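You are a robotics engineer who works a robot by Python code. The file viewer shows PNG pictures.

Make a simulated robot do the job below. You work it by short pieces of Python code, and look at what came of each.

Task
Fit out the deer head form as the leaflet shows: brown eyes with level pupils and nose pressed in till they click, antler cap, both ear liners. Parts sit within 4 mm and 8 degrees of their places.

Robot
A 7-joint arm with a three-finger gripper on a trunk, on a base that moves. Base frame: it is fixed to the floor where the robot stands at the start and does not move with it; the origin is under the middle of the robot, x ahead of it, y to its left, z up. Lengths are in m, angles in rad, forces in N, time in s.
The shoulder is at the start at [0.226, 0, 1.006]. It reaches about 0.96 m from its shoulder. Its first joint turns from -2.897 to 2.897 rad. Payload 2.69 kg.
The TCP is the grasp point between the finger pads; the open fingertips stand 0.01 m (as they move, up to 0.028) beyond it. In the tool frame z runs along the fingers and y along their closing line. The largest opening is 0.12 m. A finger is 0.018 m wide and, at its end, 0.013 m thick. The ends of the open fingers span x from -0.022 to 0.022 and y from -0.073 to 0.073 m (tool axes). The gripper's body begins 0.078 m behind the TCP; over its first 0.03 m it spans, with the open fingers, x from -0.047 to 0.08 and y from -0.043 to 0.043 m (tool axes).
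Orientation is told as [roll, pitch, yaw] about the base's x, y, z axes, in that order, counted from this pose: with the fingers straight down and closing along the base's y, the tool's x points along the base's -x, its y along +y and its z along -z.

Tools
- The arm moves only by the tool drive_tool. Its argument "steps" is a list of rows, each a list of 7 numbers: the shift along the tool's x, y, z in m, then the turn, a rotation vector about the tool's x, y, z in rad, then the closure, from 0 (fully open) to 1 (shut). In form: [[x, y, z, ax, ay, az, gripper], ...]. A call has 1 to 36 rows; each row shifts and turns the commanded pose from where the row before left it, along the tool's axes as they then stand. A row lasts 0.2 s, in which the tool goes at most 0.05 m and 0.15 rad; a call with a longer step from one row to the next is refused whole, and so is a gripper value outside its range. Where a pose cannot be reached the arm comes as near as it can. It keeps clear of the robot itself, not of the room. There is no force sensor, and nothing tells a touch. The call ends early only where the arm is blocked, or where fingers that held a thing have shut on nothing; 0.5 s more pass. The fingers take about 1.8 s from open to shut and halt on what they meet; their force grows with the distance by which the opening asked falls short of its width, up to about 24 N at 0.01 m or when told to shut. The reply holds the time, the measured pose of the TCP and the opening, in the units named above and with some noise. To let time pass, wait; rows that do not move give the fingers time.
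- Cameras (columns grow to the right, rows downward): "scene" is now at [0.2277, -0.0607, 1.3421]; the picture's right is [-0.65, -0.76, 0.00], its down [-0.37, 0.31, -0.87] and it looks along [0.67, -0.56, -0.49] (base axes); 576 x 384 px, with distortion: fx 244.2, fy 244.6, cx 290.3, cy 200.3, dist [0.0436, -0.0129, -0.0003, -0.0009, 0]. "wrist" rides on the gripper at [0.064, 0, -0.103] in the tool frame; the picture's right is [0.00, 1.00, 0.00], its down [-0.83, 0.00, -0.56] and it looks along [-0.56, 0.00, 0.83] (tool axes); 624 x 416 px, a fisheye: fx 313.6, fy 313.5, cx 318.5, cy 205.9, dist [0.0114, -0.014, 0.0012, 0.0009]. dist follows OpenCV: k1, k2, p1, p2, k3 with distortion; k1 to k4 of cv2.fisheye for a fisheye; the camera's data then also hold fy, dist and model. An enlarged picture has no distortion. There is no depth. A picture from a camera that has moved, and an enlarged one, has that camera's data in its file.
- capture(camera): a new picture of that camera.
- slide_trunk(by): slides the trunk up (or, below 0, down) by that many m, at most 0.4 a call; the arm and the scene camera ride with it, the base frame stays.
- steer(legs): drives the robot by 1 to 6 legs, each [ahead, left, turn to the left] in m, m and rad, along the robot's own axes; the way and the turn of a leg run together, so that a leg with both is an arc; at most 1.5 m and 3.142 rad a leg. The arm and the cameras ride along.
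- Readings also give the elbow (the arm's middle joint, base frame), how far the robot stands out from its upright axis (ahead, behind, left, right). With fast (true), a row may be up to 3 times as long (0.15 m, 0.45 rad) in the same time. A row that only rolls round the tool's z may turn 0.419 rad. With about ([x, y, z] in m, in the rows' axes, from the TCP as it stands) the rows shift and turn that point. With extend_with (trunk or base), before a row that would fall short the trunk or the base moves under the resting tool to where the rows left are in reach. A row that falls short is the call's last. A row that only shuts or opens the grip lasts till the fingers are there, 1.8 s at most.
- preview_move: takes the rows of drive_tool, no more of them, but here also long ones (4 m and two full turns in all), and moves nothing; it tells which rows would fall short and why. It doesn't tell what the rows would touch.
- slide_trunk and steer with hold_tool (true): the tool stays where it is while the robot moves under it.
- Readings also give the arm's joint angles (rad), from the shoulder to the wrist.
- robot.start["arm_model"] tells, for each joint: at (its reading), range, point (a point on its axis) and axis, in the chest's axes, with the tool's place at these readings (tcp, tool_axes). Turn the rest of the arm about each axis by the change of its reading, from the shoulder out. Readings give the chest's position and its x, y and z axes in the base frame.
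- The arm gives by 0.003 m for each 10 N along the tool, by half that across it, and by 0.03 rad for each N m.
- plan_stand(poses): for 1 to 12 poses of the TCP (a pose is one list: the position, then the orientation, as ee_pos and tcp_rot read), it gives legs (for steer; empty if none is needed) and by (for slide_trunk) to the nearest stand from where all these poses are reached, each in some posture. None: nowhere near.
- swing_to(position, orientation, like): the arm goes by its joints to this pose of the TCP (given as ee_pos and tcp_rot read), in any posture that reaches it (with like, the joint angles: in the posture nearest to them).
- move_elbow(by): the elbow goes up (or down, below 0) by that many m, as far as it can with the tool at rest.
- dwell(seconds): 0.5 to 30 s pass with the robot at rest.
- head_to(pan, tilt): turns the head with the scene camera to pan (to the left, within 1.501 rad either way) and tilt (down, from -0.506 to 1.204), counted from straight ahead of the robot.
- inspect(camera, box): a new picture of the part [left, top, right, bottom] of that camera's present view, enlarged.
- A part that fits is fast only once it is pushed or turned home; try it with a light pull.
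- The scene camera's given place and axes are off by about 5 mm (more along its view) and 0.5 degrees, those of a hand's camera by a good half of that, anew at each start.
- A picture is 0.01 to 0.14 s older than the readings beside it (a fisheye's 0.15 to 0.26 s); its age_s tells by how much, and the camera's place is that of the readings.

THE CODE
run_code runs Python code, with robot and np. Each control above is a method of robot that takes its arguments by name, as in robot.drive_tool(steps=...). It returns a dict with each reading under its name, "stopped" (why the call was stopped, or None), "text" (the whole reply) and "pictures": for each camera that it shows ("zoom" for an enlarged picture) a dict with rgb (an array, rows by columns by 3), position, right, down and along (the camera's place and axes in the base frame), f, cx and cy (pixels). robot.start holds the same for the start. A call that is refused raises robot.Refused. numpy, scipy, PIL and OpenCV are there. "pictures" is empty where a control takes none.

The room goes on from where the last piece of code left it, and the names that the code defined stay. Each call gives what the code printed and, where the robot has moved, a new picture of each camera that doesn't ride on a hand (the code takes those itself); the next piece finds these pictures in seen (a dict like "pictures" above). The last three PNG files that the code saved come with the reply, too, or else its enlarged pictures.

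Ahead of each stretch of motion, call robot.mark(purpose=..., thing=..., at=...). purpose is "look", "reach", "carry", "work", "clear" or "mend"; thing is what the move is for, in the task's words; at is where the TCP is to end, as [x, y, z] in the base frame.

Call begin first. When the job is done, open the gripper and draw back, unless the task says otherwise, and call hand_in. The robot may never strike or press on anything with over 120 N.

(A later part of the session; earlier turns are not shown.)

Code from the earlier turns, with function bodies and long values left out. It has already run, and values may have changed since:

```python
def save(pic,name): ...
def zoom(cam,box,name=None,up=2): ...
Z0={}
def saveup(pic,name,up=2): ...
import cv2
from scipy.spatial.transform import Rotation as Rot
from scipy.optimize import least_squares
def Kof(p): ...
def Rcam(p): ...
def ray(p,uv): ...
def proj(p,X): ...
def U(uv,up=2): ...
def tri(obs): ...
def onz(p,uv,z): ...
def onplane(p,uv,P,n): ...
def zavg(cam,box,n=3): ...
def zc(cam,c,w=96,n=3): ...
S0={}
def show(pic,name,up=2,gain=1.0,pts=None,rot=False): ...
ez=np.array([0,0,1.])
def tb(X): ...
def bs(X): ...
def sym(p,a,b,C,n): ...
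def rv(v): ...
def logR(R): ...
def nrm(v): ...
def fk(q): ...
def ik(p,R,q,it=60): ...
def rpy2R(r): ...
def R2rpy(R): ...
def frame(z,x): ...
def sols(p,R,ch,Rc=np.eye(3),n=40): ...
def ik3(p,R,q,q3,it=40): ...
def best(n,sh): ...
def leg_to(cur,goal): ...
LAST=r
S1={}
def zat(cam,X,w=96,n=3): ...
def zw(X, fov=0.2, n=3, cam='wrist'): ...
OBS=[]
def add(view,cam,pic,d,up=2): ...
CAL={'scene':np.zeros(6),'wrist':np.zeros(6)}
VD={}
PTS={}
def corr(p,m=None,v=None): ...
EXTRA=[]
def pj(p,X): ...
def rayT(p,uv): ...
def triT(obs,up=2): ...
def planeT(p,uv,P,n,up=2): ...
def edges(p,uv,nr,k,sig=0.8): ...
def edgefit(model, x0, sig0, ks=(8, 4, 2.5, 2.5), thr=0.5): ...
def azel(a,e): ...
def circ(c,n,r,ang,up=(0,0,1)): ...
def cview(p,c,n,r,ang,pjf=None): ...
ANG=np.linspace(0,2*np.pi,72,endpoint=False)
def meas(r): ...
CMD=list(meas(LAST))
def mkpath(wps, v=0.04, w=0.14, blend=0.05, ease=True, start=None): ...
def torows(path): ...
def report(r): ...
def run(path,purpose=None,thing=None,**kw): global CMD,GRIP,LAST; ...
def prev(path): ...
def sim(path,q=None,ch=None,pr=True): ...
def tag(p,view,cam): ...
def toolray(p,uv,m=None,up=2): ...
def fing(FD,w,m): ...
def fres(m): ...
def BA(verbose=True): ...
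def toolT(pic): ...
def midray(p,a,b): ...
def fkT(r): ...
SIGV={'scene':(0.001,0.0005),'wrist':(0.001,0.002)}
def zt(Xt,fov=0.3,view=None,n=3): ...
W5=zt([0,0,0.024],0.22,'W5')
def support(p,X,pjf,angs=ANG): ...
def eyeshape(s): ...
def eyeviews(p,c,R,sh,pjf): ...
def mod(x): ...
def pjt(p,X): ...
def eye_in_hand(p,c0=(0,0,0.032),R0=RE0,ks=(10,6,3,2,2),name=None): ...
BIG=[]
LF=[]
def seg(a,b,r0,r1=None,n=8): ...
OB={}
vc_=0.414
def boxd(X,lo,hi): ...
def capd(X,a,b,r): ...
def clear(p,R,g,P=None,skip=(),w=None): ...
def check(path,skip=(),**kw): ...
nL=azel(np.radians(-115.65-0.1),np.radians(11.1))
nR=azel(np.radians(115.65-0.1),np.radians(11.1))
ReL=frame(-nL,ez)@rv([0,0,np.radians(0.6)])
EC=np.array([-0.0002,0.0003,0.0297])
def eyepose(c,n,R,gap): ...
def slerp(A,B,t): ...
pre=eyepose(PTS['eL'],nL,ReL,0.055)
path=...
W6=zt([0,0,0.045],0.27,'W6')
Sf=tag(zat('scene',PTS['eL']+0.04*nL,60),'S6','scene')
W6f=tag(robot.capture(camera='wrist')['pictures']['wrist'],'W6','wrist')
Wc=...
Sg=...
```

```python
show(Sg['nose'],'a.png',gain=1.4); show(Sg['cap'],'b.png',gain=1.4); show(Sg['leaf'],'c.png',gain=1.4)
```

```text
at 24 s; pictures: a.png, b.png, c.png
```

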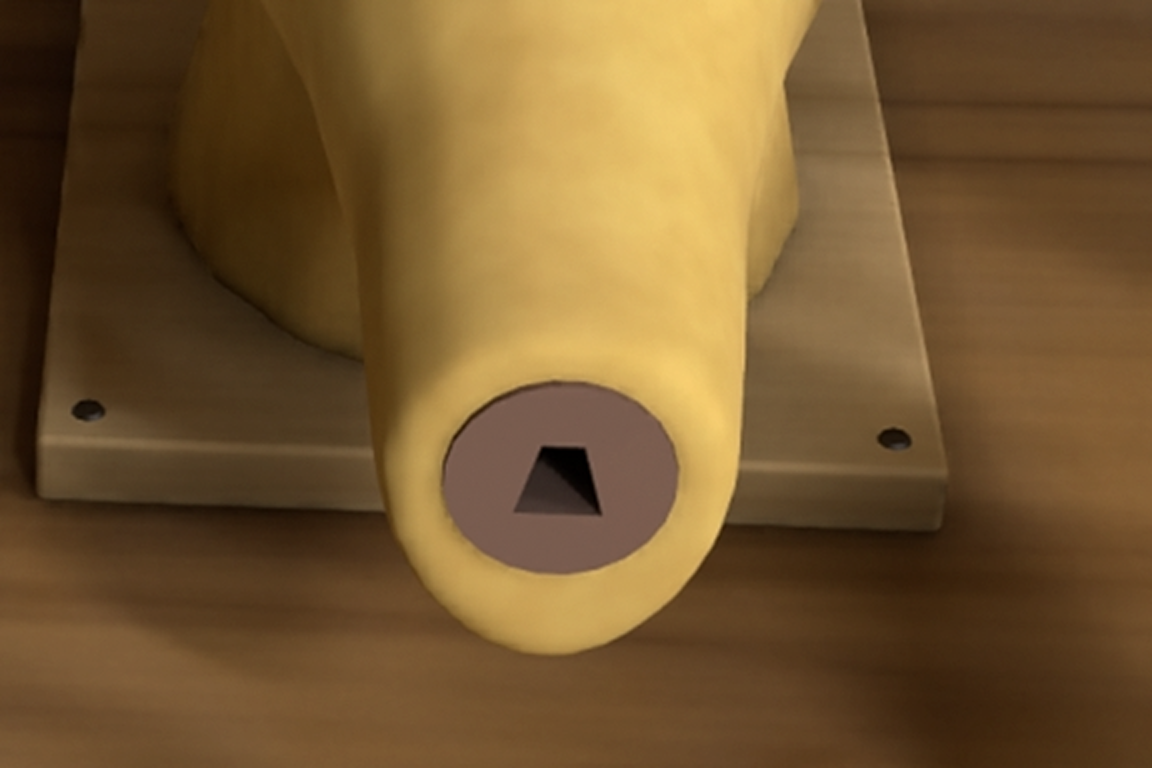

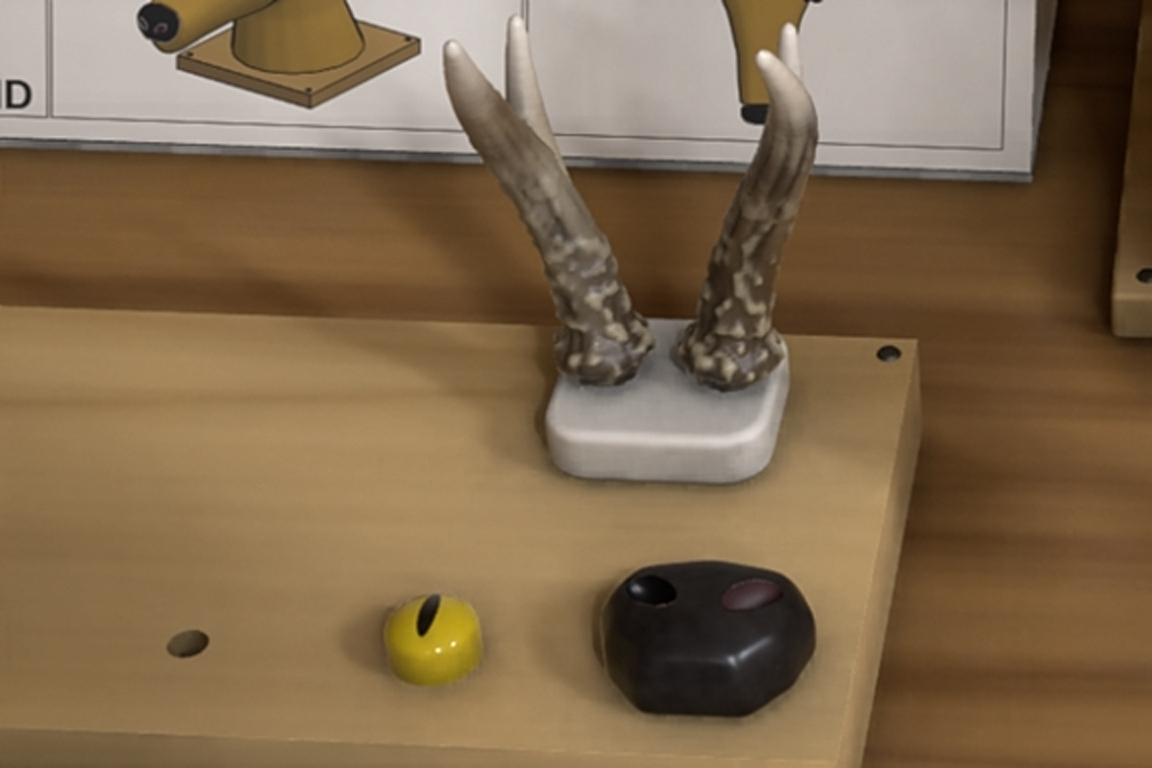

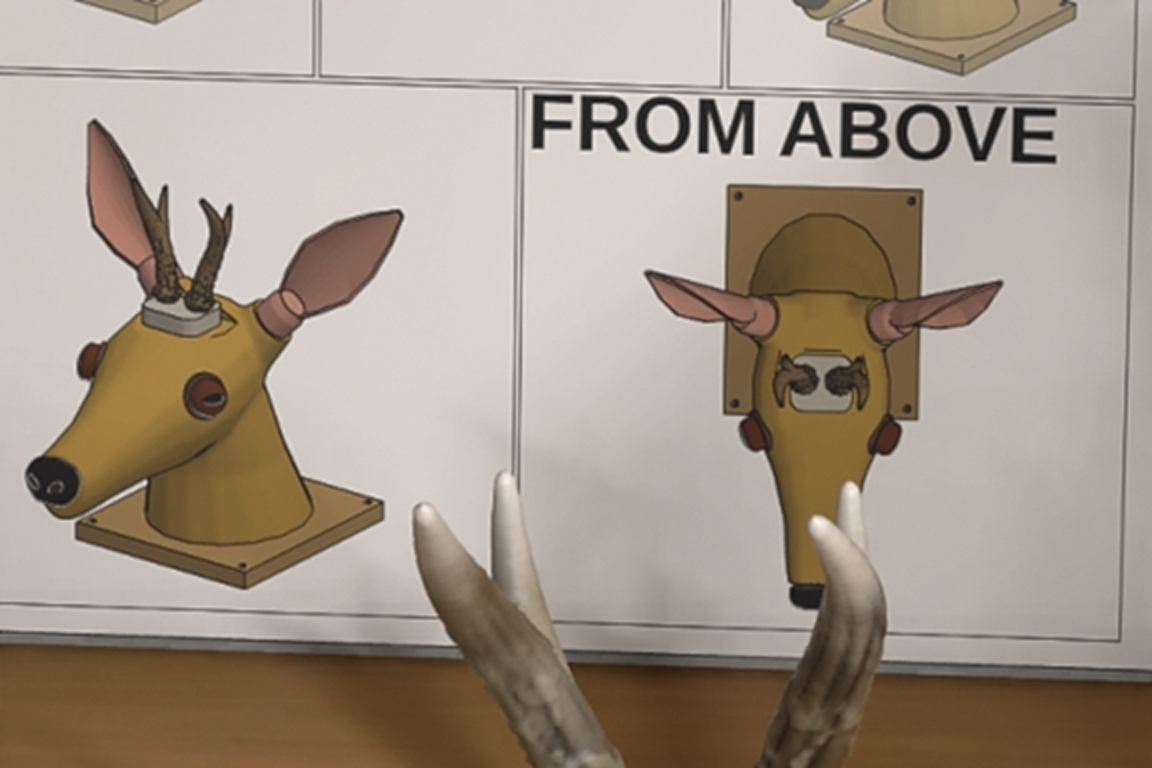

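```python
add('W6','wrist',W6,dict(eL=(660.5,523),f6=(905,466)))
add('W6','wrist',Wc['top'],dict(tFL=(85,562),tFR=(148,601),tBR=(243,572),tBL=(210,555),LE1=(887,607),LE2=(985,637),LE3=(1005,706),LE4=(931,752)))
add('W6','wrist',Wc['ant'],dict(antL=(856,342),antR=(893,493),antLb=(1180,431),trayS1=(625,652),trayC1=(596,647),hole2=(748,946),y2a=(693,1043),y2b=(774,1025)))
add('W6','wrist',Wc['board'],dict(hFR=(144,736),hBR=(1014,352)))
add('W5','wrist',W5,dict(hole2=(769,252.5)))
add('S6','scene',Sg['nose'],dict(nTL=(541,446),nTR=(585,447),nBR=(602,516),nBL=(513,512),hFL=(88,410),hFR=(894,439)))
add('S6','scene',Sg['cap'],dict(hole2=(188,643.5),trayS2=(889,353),trayC2=(917,340),antL=(450,41),antR=(763,52),antLb=(516,16),antRb=(789,25),y2a=(421,637),y2b=(435,595)))
add('S6','scene',Sf,dict(eL=(315,393),f6=(703,254)))
add('S0','scene',S0['top'],dict(LE1=(797,159),LE2=(817,159),LE3=(841,181),LE4=(844,204)))
EXTRA.append(lambda P:np.array([P['hFL'][2]-P['hFR'][2],P['hBR'][2]-P['hFR'][2]])/0.0003)
BA()
pt,Rt=toolT(W6); print(pt,meas(LAST)[0],VD['W6'],VD['S6'])
print('socket in tool',Rt.T@(PTS['eL']-pt),Rt.T@nL, 'finger',Rt.T@(PTS['f6']-pt))
eye_in_hand(W6,EC,ks=(4,3,2,2))
```

```text
cost 238.6 dof 152 scene [ 0.0034  0.0006  0.0013  0.0022 -0.0044 -0.0021] wrist [-0.0028 -0.0039  0.0037 -0.0115  0.0033  0.0032] sd [0.0003 0.0006 0.0007 0.0018 0.0016 0.0019]
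worst [('S6', 'f6', 5.1), ('W0', 'hFL', 1.54), ('W0', 'trayS2', 1.15), ('S2', 'f1', 0.97), ('S2', 'f2', 0.87)]
eL [0.9271 0.3585 0.9908] [0.0009 0.0008 0.0008]
eR [0.9281 0.4733 0.991 ] [0.0009 0.0009 0.0009]
tFL [0.9665 0.4228 1.0298] [0.0009 0.0008 0.0009]
tFR [0.9664 0.4085 1.0298] [0.0009 0.0008 0.0009]
tBR [0.98   0.4122 1.0299] [0.0009 0.0008 0.0009]
tBL [0.9801 0.4193 1.0298] [0.0009 0.0008 0.0009]
nTL [0.7858 0.4191 0.9501] [0.0008 0.0007 0.0008]
nTR [0.7858 0.4126 0.9501] [0.0008 0.0007 0.0008]
nBR [0.7859 0.4091 0.9372] [0.0008 0.0007 0.0008]
nBL [0.7859 0.4226 0.9373] [0.0008 0.0007 0.0008]
hBR [1.1431 0.3379 0.8323] [0.0014 0.0012 0.001 ]
hFR [0.9526 0.3371 0.8324] [0.0009 0.0009 0.0009]
trayS2 [0.8902 0.5632 0.85  ] [0.0008 0.0008 0.0009]
trayC2 [0.8969 0.5562 0.8495] [0.0014 0.0012 0.0014]
trayS1 [0.7454 0.8889 0.8501] [0.001  0.0007 0.0009]
trayC1 [0.7383 0.8957 0.8501] [0.001  0.0007 0.001 ]
trayC1b [0.7385 0.8959 0.8182] [0.0012 0.0008 0.0011]
trayC3 [0.8977 0.8959 0.8501] [0.0015 0.0009 0.0011]
earS1 [0.7355 0.2902 0.8477] [0.0011 0.0012 0.0013]
earC1 [0.7286 0.2969 0.8475] [0.0011 0.0012 0.0013]
earC1b [0.7281 0.297  0.8177] [0.001  0.0012 0.0012]
earC2 [0.7307 0.137  0.8453] [0.0012 0.0015 0.0014]
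earC2b [0.7288 0.138  0.8158] [0.0012 0.0015 0.0015]
earC3 [0.7866 0.2969 0.8483] [0.0011 0.0013 0.0013]
A_l [0.7547 0.2987 0.9271] [0.0011 0.0012 0.0012]
A_r [0.7381 0.2369 0.9269] [0.0011 0.0013 0.0012]
A_rb [0.7488 0.2532 0.8731] [0.0011 0.0013 0.0013]
B_l [0.7365 0.195  0.9265] [0.0011 0.0013 0.0012]
B_r [0.7579 0.1347 0.9259] [0.0012 0.0015 0.0012]
B_lb [0.7469 0.1802 0.8739] [0.0012 0.0014 0.0013]
B_rb [0.7571 0.154  0.8727] [0.0012 0.0015 0.0013]
A_t [0.7724 0.2605 1.0065] [0.0011 0.0012 0.0011]
B_t [0.7718 0.1736 1.0063] [0.0012 0.0014 0.0011]
hFL [0.9536 0.4965 0.8324] [0.0009 0.001  0.001 ]
b1a [0.7619 0.8532 0.8633] [0.0012 0.001  0.0012]
b1b [0.777  0.8393 0.8636] [0.0012 0.001  0.0012]
b2a [0.7585 0.7132 0.8634] [0.0006 0.0006 0.0009]
b2b [0.7785 0.7186 0.8635] [0.0006 0.0006 0.0009]
y2a [0.761  0.6556 0.8617] [0.0006 0.0006 0.0008]
y2b [0.7758 0.6559 0.8615] [0.0006 0.0006 0.0008]
y1a [0.7613 0.7809 0.8617] [0.0006 0.0006 0.001 ]
y1b [0.776  0.781  0.8614] [0.0007 0.0006 0.001 ]
f1 [0.8    0.7162 0.8919] [0.0006 0.0007 0.001 ]
f2 [0.8047 0.6987 0.8911] [0.0006 0.0007 0.0009]
antL [0.8354 0.6512 0.9782] [0.0007 0.0007 0.0008]
antR [0.8354 0.5786 0.9779] [0.0007 0.0007 0.0008]
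antLb [0.8811 0.649  0.9582] [0.0007 0.0007 0.0009]
antRb [0.8811 0.5811 0.9576] [0.0013 0.0011 0.0011]
f3 [0.7919 0.7173 0.8527] [0.0006 0.0007 0.0009]
f4 [0.7963 0.6999 0.852 ] [0.0006 0.0007 0.0009]
f6 [0.918  0.3069 1.0258] [0.0011 0.0008 0.0009]
LE1 [1.0244 0.3647 1.0334] [0.0013 0.001  0.0009]
LE2 [1.0382 0.3636 1.0292] [0.0013 0.001  0.001 ]
LE3 [1.0377 0.3581 1.0245] [0.0014 0.001  0.001 ]
LE4 [1.0247 0.3542 1.0234] [0.0014 0.001  0.001 ]
hole2 [0.7682 0.7162 0.8492] [0.0006 0.0006 0.0009]
[0.889  0.2815 1.0119] [0.8908 0.2842 1.008 ] [-0.0014 -0.0015 -0.0032 -0.007  -0.0024 -0.0086] [ 0.0004 -0.0003 -0.0006  0.     -0.0001 -0.0003]
socket in tool [-0.0035  0.0014  0.0884] [-0.0081 -0.0056 -1.    ] finger [0.0207 0.0154 0.0319]
edgefit n 143 median px 0.14 inl 0.92
eye base in tool [0.0003 0.0003 0.0305] rot deg [ 0.0366 -0.6179  0.1598]
at 24 s; pictures: none, as the robot has not moved
```

```python
print(W6['age_s'],Sf['age_s'])
robot.mark(purpose='carry',thing='brown eye',at=[float(x) for x in bs(CMD[0])])
r=robot.move_elbow(by=0.14); LAST=r; report(r)
r=robot.dwell(seconds=0.5); LAST=r; report(r)
W7=zt([0,0,0.045],0.27,'W7'); show(W7,'a.png',gain=1.6,pts=pj(W7,circ(PTS['eL'],nL,0.02,ANG)))
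Wd={'top':tag(zw([1.005,0.385,1.03],0.24),'W7','wrist'),'ant':tag(zw([0.80,0.64,0.93],0.17),'W7','wrist'),'board':tag(zw([1.03,0.333,0.835],0.27),'W7','wrist'),'ear':tag(zw([1.033,0.358,1.027],0.11),'W7','wrist')}
Sh=tag(zat('scene',PTS['eL']+0.04*nL,60),'S7','scene'); show(Sh,'b.png',gain=1.4)
check([(eyepose(PTS['eL'],nL,ReL,g),ReL,1) for g in (0.055,0.03,0,-0.005)])
```

```text
0.215 0.035
t 25.9 stopped None | tcp [0.8904 0.2839 1.0083] err mm [-1.4  1.6 -0.8] mrad [-5.8 -0.7  4.2] grip 0.0308 
  q [1.08, 1.791, -1.834, 0.976, 0.148, 1.262, -1.592] elbow [0.4408 0.1665 1.0751] chest [0.1433 0.4587 1.0053]
t 26.4 stopped None | tcp [0.8906 0.2842 1.008 ] err mm [-1.2  1.9 -1.1] mrad [-4.7 -0.7  4.1] grip 0.0308 
  q [1.08, 1.791, -1.831, 0.976, 0.147, 1.262, -1.592] elbow [0.4401 0.166  1.0762] chest [0.1434 0.4587 1.0053]
[0.891 0.284 1.007]  [ 1.08  1.79 -1.83  0.97  0.15  1.26 -1.59] el [0.44 0.16 1.07] [('earB', 0.017, 'body'), ('earA', 0.048, 'body')]
[0.901 0.306 1.002]  [ 1.06  1.78 -1.83  1.    0.15  1.21 -1.59] el [0.45 0.17 1.07] [('earB', 0.02, 'wr'), ('head', 0.034, 'fing')]
[0.914 0.332 0.997]  [ 1.02  1.78 -1.83  1.02  0.15  1.15 -1.6 ] el [0.46 0.17 1.07] [('head', 0.004, 'fing'), ('earB', 0.011, 'fore')]
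[0.916 0.337 0.996]  [ 1.02  1.78 -1.83  1.03  0.15  1.14 -1.6 ] el [0.46 0.18 1.07] [('head', -0.0, 'fing'), ('earB', 0.008, 'fore')]
at 26 s; pictures: scene, a.png, b.png
```

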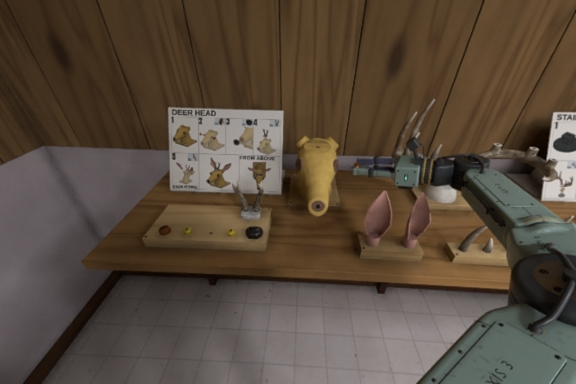

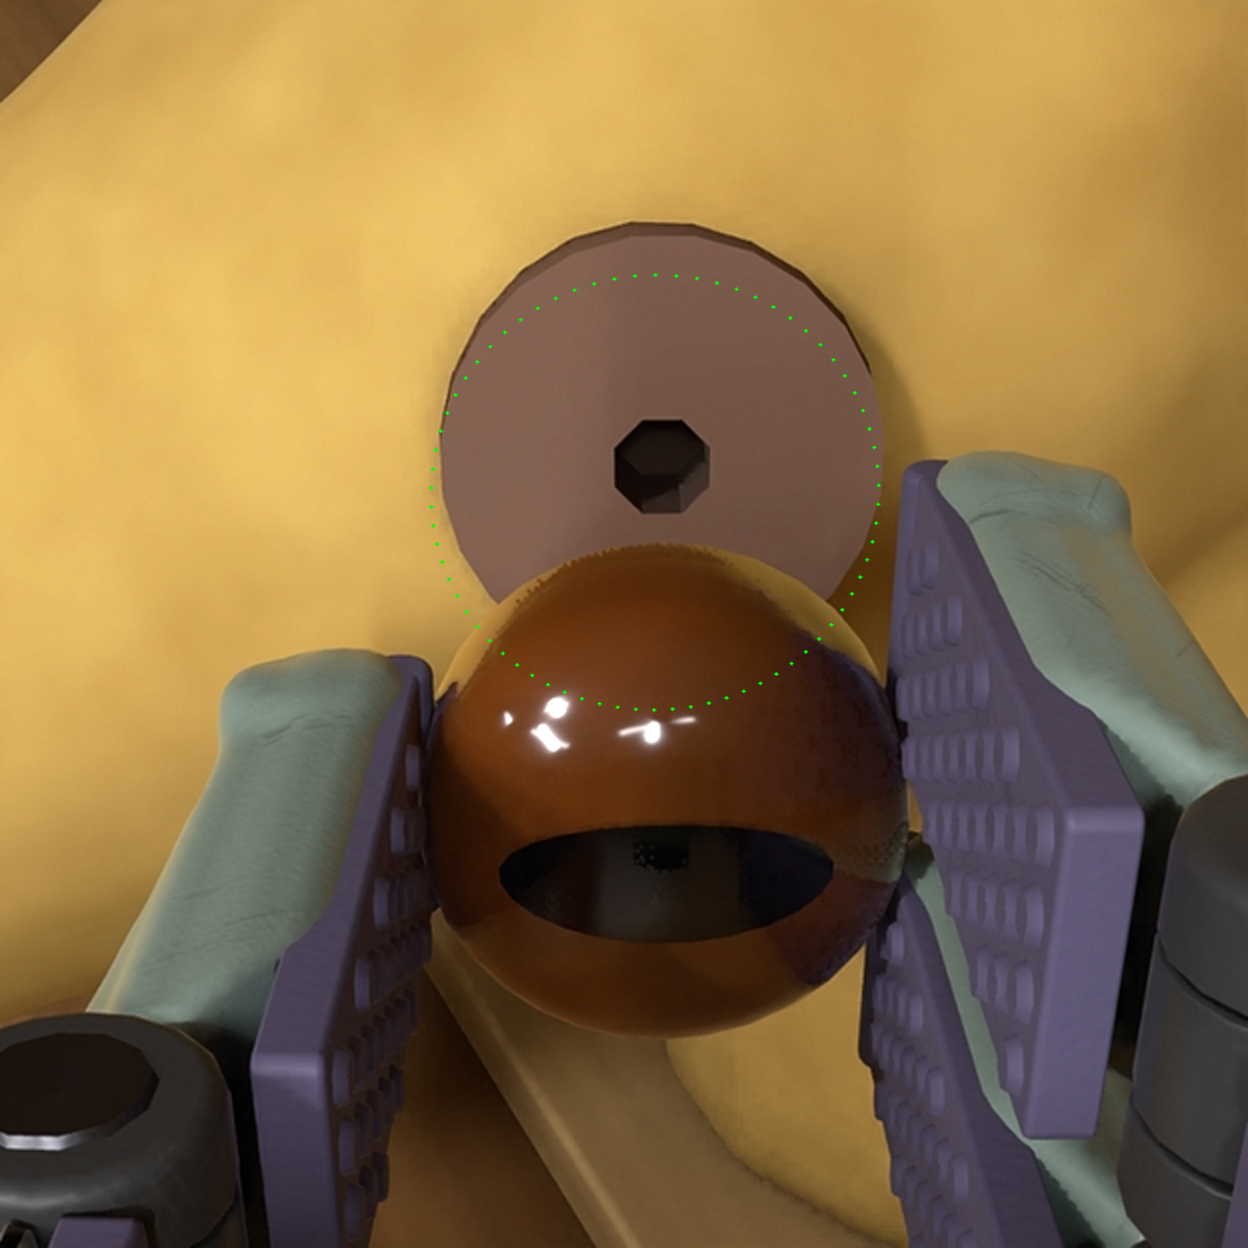

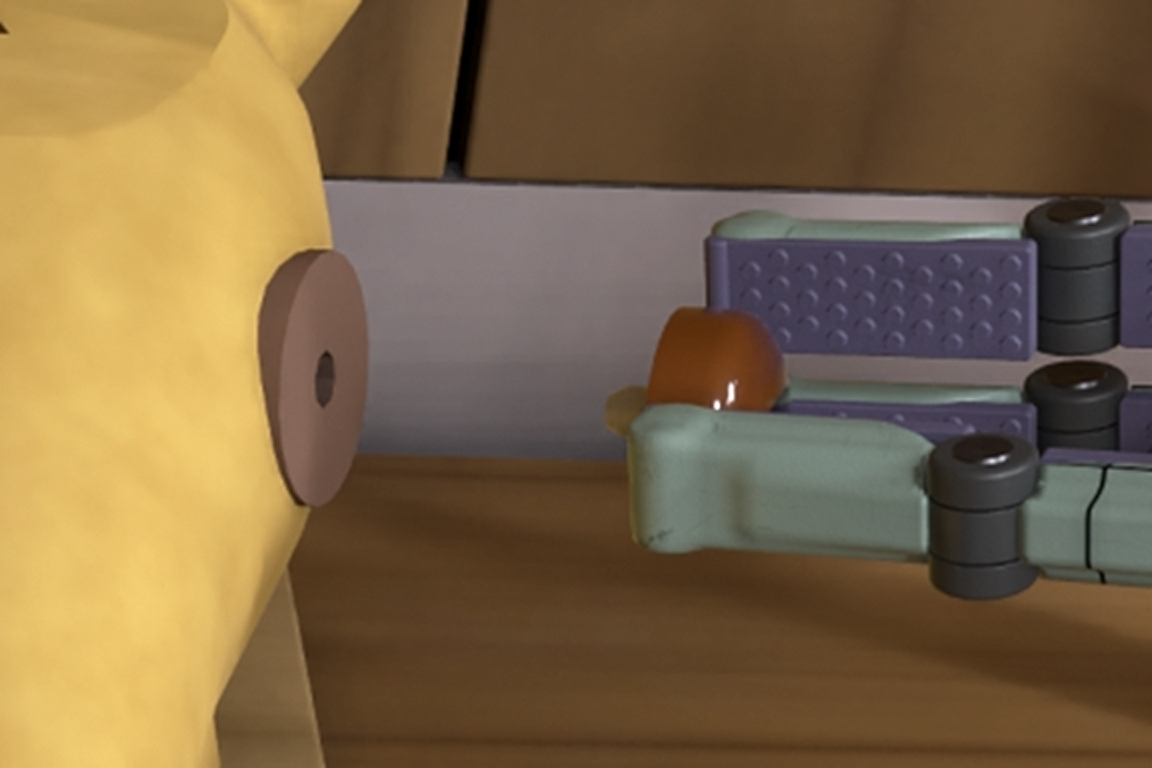

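```python
LOOSE={'W2':6,'W3':3,'W5':4,'W6':6,'W1':1.3}
class _SV(dict): pass
def BA(verbose=True):
    from collections import defaultdict
    vs=defaultdict(set)
    for o in OBS: vs[o[3]].add(o[0])
    names=[n for n in vs if len(vs[n])>1]; ob=[o for o in OBS if o[3] in names]
    views=sorted({o[0] for o in ob}); vc={o[0]:o[1] for o in ob}
    X0=[bs(PTS[n]) if n in PTS else tri([(o[2],o[4]) for o in ob if o[3]==n])[0] for n in names]
    vi=np.array([views.index(o[0]) for o in ob]); ni=np.array([names.index(o[3]) for o in ob]); ci=np.array([o[1]=='wrist' for o in ob],int)
    Rs=np.array([Rcam(o[2]) for o in ob]); Ps=np.array([o[2]['position'] for o in ob]); D=np.array([Rcam(o[2]).T@ray(o[2],o[4])[1] for o in ob])
    sg=np.array([max(0.6/o[2]['f'],0.00025) for o in ob]); nv=len(views)
    sv=np.array([np.array([SIGV[vc[v]][0]]*3+[SIGV[vc[v]][1]]*3)*LOOSE.get(v,1) for v in views]); sm=np.array([[.004,.004,.007,.007,.007,.007],[.0025,.0025,.004,.005,.005,.005]])
    def res(x,raw=False):
        m=x[:12].reshape(2,6); v=x[12:12+6*nv].reshape(nv,6); X=x[12+6*nv:].reshape(-1,3)
        d=m[ci]+v[vi]; c=np.einsum('nij,ni->nj',Rs,X[ni]-Ps)-d[:,:3]; c=Rot.from_rotvec(d[:,3:]).apply(c,inverse=True)
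        L=np.linalg.norm(c,axis=1)[:,None]; e=(c/L-D)
        if raw: return np.linalg.norm(e*L,axis=1)
        e=e/np.sqrt(sg[:,None]**2+(0.0001/L)**2); k=np.linalg.norm(e,axis=1)[:,None]; e=e/(1+k**2/9)**0.25
        XT=tb(X); P={n:XT[i] for i,n in enumerate(names)}
        return np.concatenate([e.ravel(),(m/sm).ravel(),(v/sv).ravel(),fres(m[1])]+[np.atleast_1d(f(P)) for f in EXTRA])
    x0=np.r_[CAL['scene'],CAL['wrist'],np.ravel([VD.get(v,np.zeros(6)) for v in views]),np.ravel(X0)]
    s=least_squares(res,x0,x_scale=0.001,method='trf'); x=s.x
    cov=np.linalg.pinv(s.jac.T@s.jac); sd=np.sqrt(np.diag(cov))
    CAL['scene'],CAL['wrist']=x[:6],x[6:12]
    for i,v in enumerate(views): VD[v]=x[12+6*i:18+6*i]
    for i,n in enumerate(names): PTS[n]=tb(x[12+6*nv+3*i:][:3])
    e=res(x,True)
    print('cost',round(2*s.cost,1),'dof',2*len(ob)-3*len(names),'scene',CAL['scene'],'wrist',CAL['wrist'],'sd',sd[6:12])
    print('worst',[(ob[i][0],ob[i][3],round(float(e[i])*1e3,2)) for i in np.argsort(-e)[:5]])
    if verbose:
        for i,n in enumerate(names):
            if verbose is True or n in verbose: print(n,PTS[n],sd[12+6*nv+3*i:][:3])
def transfer(A,B,names=None,h=12,s=30,addit=True):
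    out={}
    for o in [o for o in OBS if o[2] is A and o[3] in PTS and (names is None or o[3] in names)]:
        n,uv=o[3],o[4]; X=PTS[n]; oo,d=rayT(A,uv)
        q=np.array([pj(B,planeT(A,uv+k,X,d,up=1))[0] for k in np.array([[0,0],[1,0],[0,1.]])])
        Ji=np.linalg.inv(np.array([q[1]-q[0],q[2]-q[0]]).T); M=np.c_[Ji,uv-Ji@[h,h]]
        t=cv2.warpAffine(A['rgb'],M,(2*h+1,2*h+1),flags=cv2.INTER_CUBIC|cv2.WARP_INVERSE_MAP)
        c=np.round(q[0]).astype(int); H,W=B['rgb'].shape[:2]; x0,y0=max(0,c[0]-h-s),max(0,c[1]-h-s); im=B['rgb'][y0:max(0,c[1]+h+s+1),x0:max(0,c[0]+h+s+1)]
        if min(im.shape[:2])<2*h+4: continue
        m=cv2.matchTemplate(im,t,cv2.TM_CCOEFF_NORMED); j,i=np.unravel_index(m.argmax(),m.shape)
        if m.max()<0.85 or i in(0,m.shape[1]-1) or j in (0,m.shape[0]-1): continue
        f=lambda a,b,c:0.5*(a-c)/(a-2*b+c)
        out[n]=np.array([x0+i+h+f(*m[j,i-1:i+2]),y0+j+h+f(*m[j-1:j+2,i])])
    if addit: add(B['view'],B['cam'],B,out,up=1)
    print('transferred',list(out)); return out
OBS[:]=[o for o in OBS if o[3] not in ('f1','f2','f3','f4','f6')]
for k in ('top','ant','board'): transfer(Wc[k],Wd[k])
add('W7','wrist',W7,dict(eL=(662.3,466.5),f7=(905,466))); add('S7','scene',Sh,dict(eL=(325,379),f7=(709,238)))
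transfer(S1['top'],Sg['top'])
SIGV={'scene':(0.0008,0.0005),'wrist':(0.0008,0.0015)}
BA(['eL','eR','hole2','antL','antR','trayC1','hFR','hFL','hBR'])
for v in VD: print(v,VD[v])
pt,Rt=toolT(W7); print(pt,meas(LAST)[0],logR(Rt@CMD[1].T))
print('socket in tool',Rt.T@(PTS['eL']-pt),Rt.T@nL, 'finger',Rt.T@(PTS['f7']-pt))
EC,ER=eye_in_hand(W7,EC,ks=(4,3,2,2))
```

```text
transferred ['tFL', 'tFR', 'tBR', 'tBL', 'LE1', 'LE2', 'LE3', 'LE4']
transferred ['antL', 'antR', 'antLb', 'trayS1', 'trayC1', 'hole2', 'y2a', 'y2b']
transferred ['hFR', 'hBR']
transferred ['eL', 'eR', 'tFL', 'tFR', 'tBR', 'tBL']
cost 83.8 dof 200 scene [ 0.001  -0.0016 -0.002   0.0015 -0.0013 -0.0057] wrist [-0.0028 -0.0021  0.0031 -0.005   0.0034  0.0036] sd [0.0003 0.0005 0.0007 0.0015 0.0014 0.0017]
worst [('S0', 'LE4', 0.98), ('W0', 'trayS2', 0.82), ('S1', 'hFR', 0.66), ('W0', 'hFL', 0.56), ('S0', 'hFR', 0.51)]
eL [0.9278 0.3588 0.9935] [0.0009 0.0008 0.0008]
eR [0.9277 0.4736 0.9936] [0.0009 0.0009 0.0008]
hBR [1.1429 0.3369 0.8347] [0.0013 0.0011 0.0009]
hFR [0.9527 0.3365 0.8347] [0.0009 0.0008 0.0009]
trayC1 [0.7375 0.8959 0.8505] [0.0012 0.0009 0.001 ]
hFL [0.9527 0.4964 0.8347] [0.001  0.001  0.0009]
antL [0.8355 0.6522 0.9794] [0.0009 0.0008 0.0008]
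antR [0.8355 0.5795 0.9796] [0.0008 0.0007 0.0008]
hole2 [0.7676 0.716  0.8505] [0.0009 0.0008 0.0009]
S0 [-0.0001  0.0002 -0.0001 -0.0001  0.0001  0.0003]
S1 [ 0.0001 -0.     -0.0001 -0.     -0.0001  0.    ]
W0 [-0.0002 -0.0002 -0.0002  0.0001 -0.0008  0.0006]
W1 [ 0.0004  0.0001  0.0003 -0.0001  0.0014  0.0005]
S2 [-0.0001  0.     -0.      0.     -0.     -0.    ]
W2 [-0.0023 -0.0016 -0.0001  0.0038  0.0044  0.0028]
S3 [-0.0002 -0.0001  0.0003  0.     -0.     -0.    ]
W3 [ 0.0007  0.0007 -0.0012  0.      0.      0.0012]
S6 [ 0.0001 -0.0001 -0.0001  0.      0.0001 -0.0004]
W5 [-0.     -0.0021  0.0028  0.0018 -0.0002  0.0016]
W6 [-0.0005 -0.0077 -0.0052 -0.0227 -0.0045 -0.0085]
S7 [ 0.0001 -0.     -0.      0.      0.      0.0001]
W7 [-0.0002  0.0002  0.     -0.0001  0.0004 -0.0006]
[0.8904 0.2838 1.0082] [0.8906 0.2842 1.008 ] [-0.0069 -0.0038  0.0036]
socket in tool [0.0021 0.0014 0.085 ] [-0.0045 -0.0023 -1.    ] finger [0.0214 0.0151 0.028 ]
edgefit n 143 median px 0.22 inl 0.93
eye base in tool [-0.0002  0.0003  0.0295] rot deg [-0.126  -0.6351 -0.9722]
at 26 s; pictures: none, as the robot has not moved
```

```python
def still(path,n=2): return path+[path[-1]]*n
NV=[8]
def locate(refs,prior=1.0):
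    # refs: list of (reference picture, centre point, fov); returns tool pose from wrist pictures
    v='W%d'%NV[0]; NV[0]+=1; pics=[]
    for A,X,fov in refs:
        B=tag(zw(X,fov),v,'wrist'); transfer(A,B); pics.append(B)
    solve_view(v,prior); return pics
def solve_view(v,prior=1.0):
    ob=[o for o in OBS if o[0]==v and o[3] in PTS]; sg=SIGV[ob[0][1]]
    def res(x): return np.concatenate([(proj(corr(o[2],v=x),bs(PTS[o[3]]))[0]-o[4])/0.5 for o in ob]+[x/np.array([sg[0]]*3+[sg[1]]*3)/prior])
    s=least_squares(res,np.zeros(6),x_scale=0.001,loss='soft_l1',f_scale=2); VD[v]=s.x; print(v,'n',len(ob),'rms px',(np.sqrt(np.mean(s.fun[:-6]**2))*0.5).round(2),'dv',s.x)
d=Rt@(np.array([0.0021,0.0014,0.085])-EC)+nL*0.0115
Rn=rv([0.004,0.002,0])@CMD[1]
tgt=CMD[0]+d+(CMD[1]-Rn)@EC
run(still(mkpath([(tgt+nL*0.018,Rn,None),(tgt,Rn,None)],v=0.014,blend=0.008)),'carry','brown eye')
REF_L=[(Wd['top'],[1.005,0.385,1.03],0.3),(Wd['ant'],[0.80,0.64,0.93],0.2),(Wd['board'],[1.03,0.333,0.835],0.3)]
def look_eye(refs,c,n,sview):
    pics=locate(refs); v=pics[0]['view']; pt,Rt=toolT(pics[0]); print('tool',pt,'socket in tool',Rt.T@(c-pt),Rt.T@n)
    w=zt([0,0,0.035],0.24,v); ec,er=eye_in_hand(w,EC,ks=(6,3,2,2)); print('socket - eye base (tool, mm)',((Rt.T@(c-pt)-ec)*1e3).round(2))
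    show(w,'a.png',gain=1.6,pts=pj(w,circ(c,n,0.02,ANG)))
    s=tag(zat('scene',c+0.02*n,48),sview,'scene'); show(s,'b.png',gain=1.4)
    return pt,Rt,ec,er,w,s
pt,Rt,ec,er,w,s=look_eye(REF_L,PTS['eL'],nL,'S8')
```

```text
t 27.8 stopped None | tcp [0.9116 0.3236 1.0028] err mm [0.  2.6 0.3] mrad [-0.8 -0.8 -1.4] grip 0.0308 
  q [1.033, 1.791, -1.843, 1.018, 0.171, 1.171, -1.597] elbow [0.4528 0.1739 1.0744] chest [0.1442 0.4587 1.0055]
transferred ['tFL', 'tFR', 'tBR', 'tBL', 'LE1', 'LE2', 'LE3', 'LE4']
transferred ['antL', 'antR', 'antLb', 'trayS1', 'trayC1', 'hole2', 'y2a', 'y2b']
transferred ['hFR', 'hBR']
W8 n 18 rms px 0.33 dv [ 0.0004  0.     -0.0001  0.0008 -0.003  -0.0009]
tool [0.9106 0.323  1.0018] socket in tool [-0.0007 -0.0001  0.0406] [ 0.0038  0.0022 -1.    ]
edgefit n 142 median px 0.25 inl 0.94
eye base in tool [-0.0002  0.0002  0.0294] rot deg [ 0.0954 -1.038  -0.8754]
socket - eye base (tool, mm) [-0.49 -0.39 11.15]
at 28 s; pictures: scene, a.png, b.png
```

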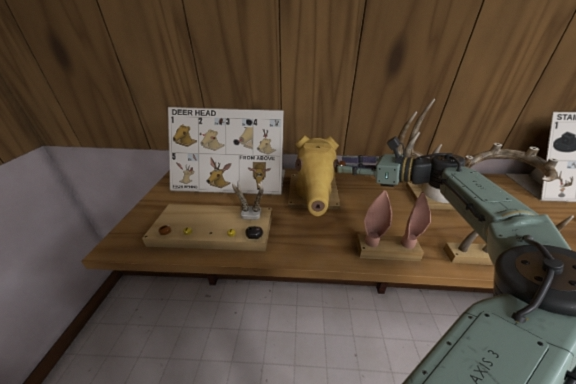

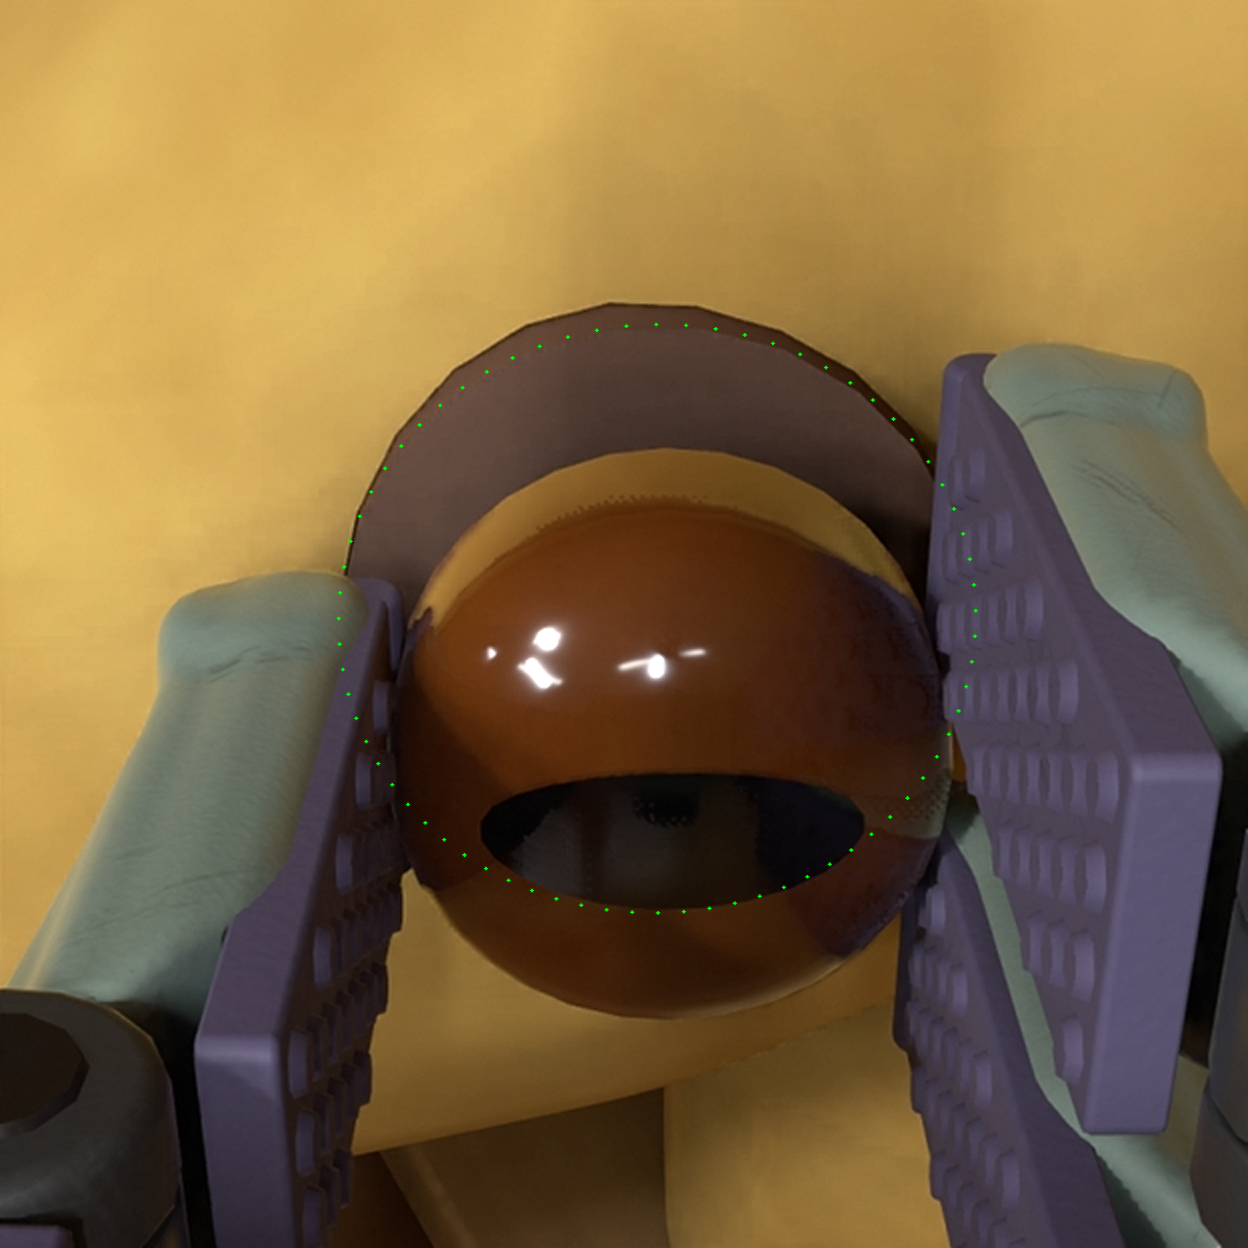

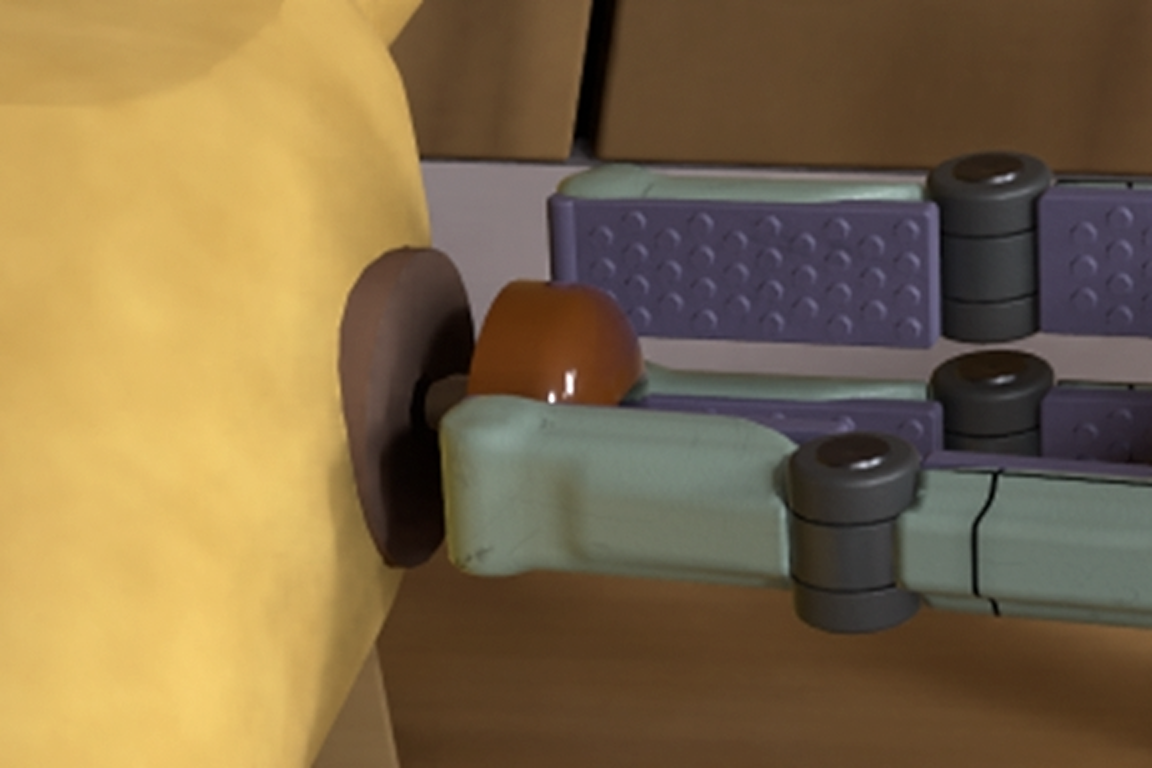

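```python
seat=CMD[0]+Rt@np.array([-0.0004,-0.00035,0])-nL*0.01115
run(still([(seat+nL*g,CMD[1],1.0) for g in (0.0105,0.008,0.0055,0.003,0.0005,-0.002,-0.004)]),'work','brown eye')
pt,Rt,ec,er,w,s=look_eye(REF_L,PTS['eL'],nL,'S9')
```

```text
t 29.9 stopped None | tcp [0.9146 0.333  0.9998] err mm [-3.2 -1.5  0.6] mrad [-4.4  1.   0.6] grip 0.0308 
  q [1.016, 1.787, -1.841, 1.018, 0.161, 1.157, -1.592] elbow [0.4587 0.1752 1.0733] chest [0.1438 0.4584 1.0056]
transferred ['tFL', 'tFR', 'tBR', 'tBL', 'LE1', 'LE2', 'LE3', 'LE4']
transferred ['antL', 'antR', 'antLb', 'trayS1', 'trayC1', 'hole2', 'y2a', 'y2b']
transferred ['hFR', 'hBR']
W9 n 18 rms px 0.46 dv [ 0.0009  0.0011 -0.0001  0.0027 -0.0005 -0.0007]
tool [0.9149 0.3325 0.9995] socket in tool [-0.0002  0.0003  0.0299] [-0.0012 -0.002  -1.    ]
edgefit n 142 median px 0.25 inl 0.93
eye base in tool [-0.0002  0.0002  0.0295] rot deg [ 0.0808 -1.1979 -0.8734]
socket - eye base (tool, mm) [0.03 0.02 0.38]
at 30 s; pictures: scene, a.png, b.png
```

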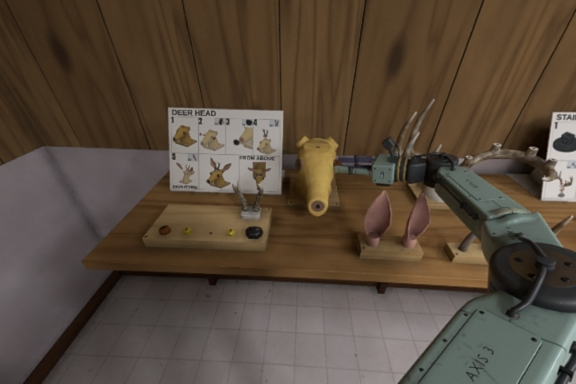

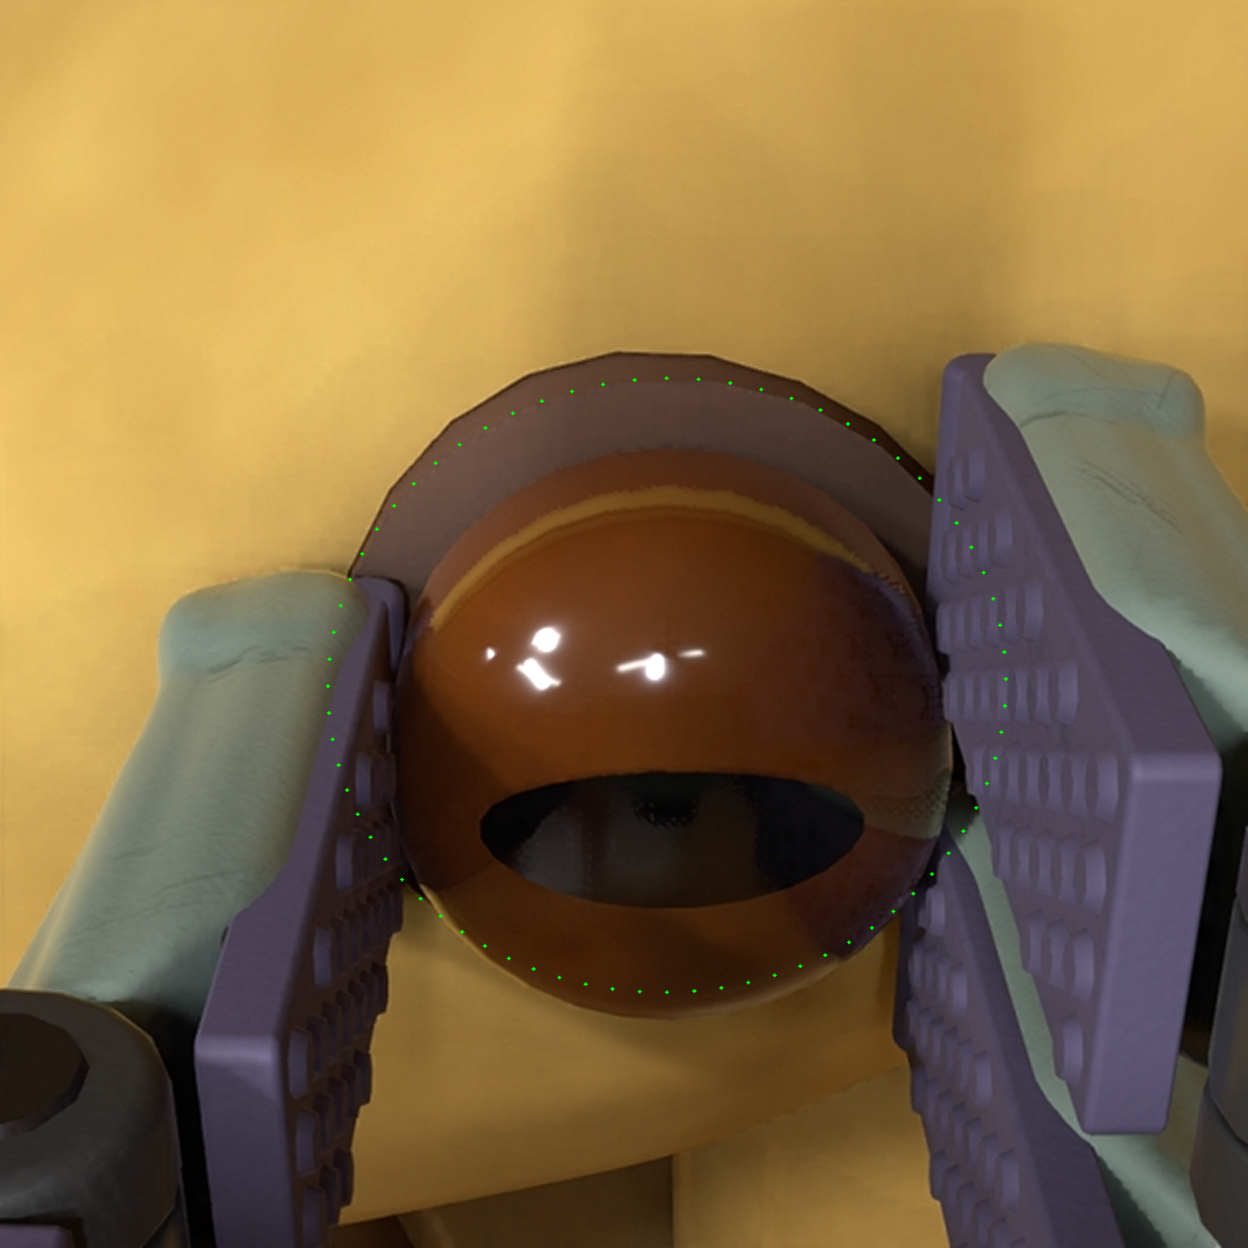

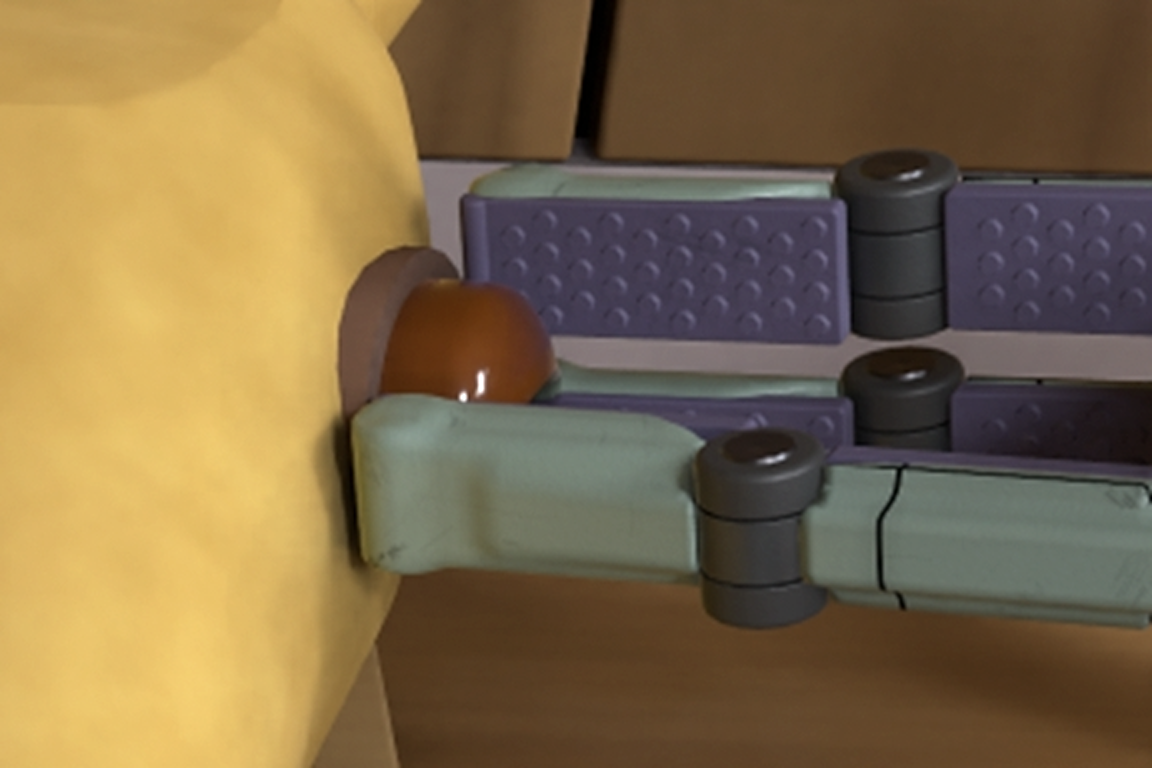

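```python
run(still([(seat+nL*g,CMD[1],1.0) for g in (-0.0058,-0.0072)],1),'work','brown eye')
pt,Rt,ec,er,w,s=look_eye(REF_L,PTS['eL'],nL,'S10')
run(still([(seat+nL*g,CMD[1],1.0) for g in (-0.004,0,0.0025)]),'work','brown eye')
pt,Rt,ec,er,w,s=look_eye(REF_L,PTS['eL'],nL,'S11')
```

```text
t 30.6 stopped None | tcp [0.9145 0.3329 0.9998] err mm [-4.6 -4.4  1.2] mrad [-4.6  0.7  0.7] grip 0.0308 
  q [1.016, 1.787, -1.84, 1.019, 0.161, 1.155, -1.592] elbow [0.4592 0.1748 1.0749] chest [0.1436 0.4577 1.0056]
transferred ['tFL', 'tFR', 'tBR', 'tBL', 'LE1', 'LE2', 'LE3', 'LE4']
transferred ['antL', 'antR', 'antLb', 'trayS1', 'trayC1', 'hole2', 'y2a', 'y2b']
transferred ['hFR', 'hBR']
W10 n 18 rms px 0.53 dv [ 0.001   0.0011 -0.0001  0.0027 -0.0003 -0.0002]
tool [0.9149 0.3324 0.9995] socket in tool [-0.0002  0.0002  0.03  ] [-0.0006 -0.0011 -1.    ]
edgefit n 143 median px 0.23 inl 0.94
eye base in tool [-0.0002  0.0002  0.0295] rot deg [ 0.0196 -1.2578 -0.9276]
socket - eye base (tool, mm) [ 0.01 -0.01  0.45]
t 31.7 stopped None | tcp [0.9145 0.3329 0.9998] err mm [-0.4  4.2 -0.6] mrad [-4.6  0.7 -1.3] grip 0.0308 
  q [1.021, 1.787, -1.836, 1.023, 0.157, 1.154, -1.59] elbow [0.4587 0.1742 1.073 ] chest [0.1437 0.459  1.0053]
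transferred ['tFL', 'tFR', 'tBR', 'tBL', 'LE1', 'LE2', 'LE3', 'LE4']
transferred ['antL', 'antR', 'antLb', 'trayS1', 'trayC1', 'hole2', 'y2a', 'y2b']
transferred ['hFR', 'hBR']
W11 n 18 rms px 0.48 dv [ 0.0009  0.0011 -0.0001  0.0028 -0.0001 -0.0001]
tool [0.9148 0.3324 0.9995] socket in tool [-0.0002  0.0003  0.03  ] [-0.0006 -0.0002 -1.    ]
edgefit n 141 median px 0.21 inl 0.94
eye base in tool [-0.0002  0.0003  0.0296] rot deg [ 0.0751 -1.2455 -0.9046]
socket - eye base (tool, mm) [0.01 0.   0.43]
at 32 s; pictures: scene, a.png, b.png
```

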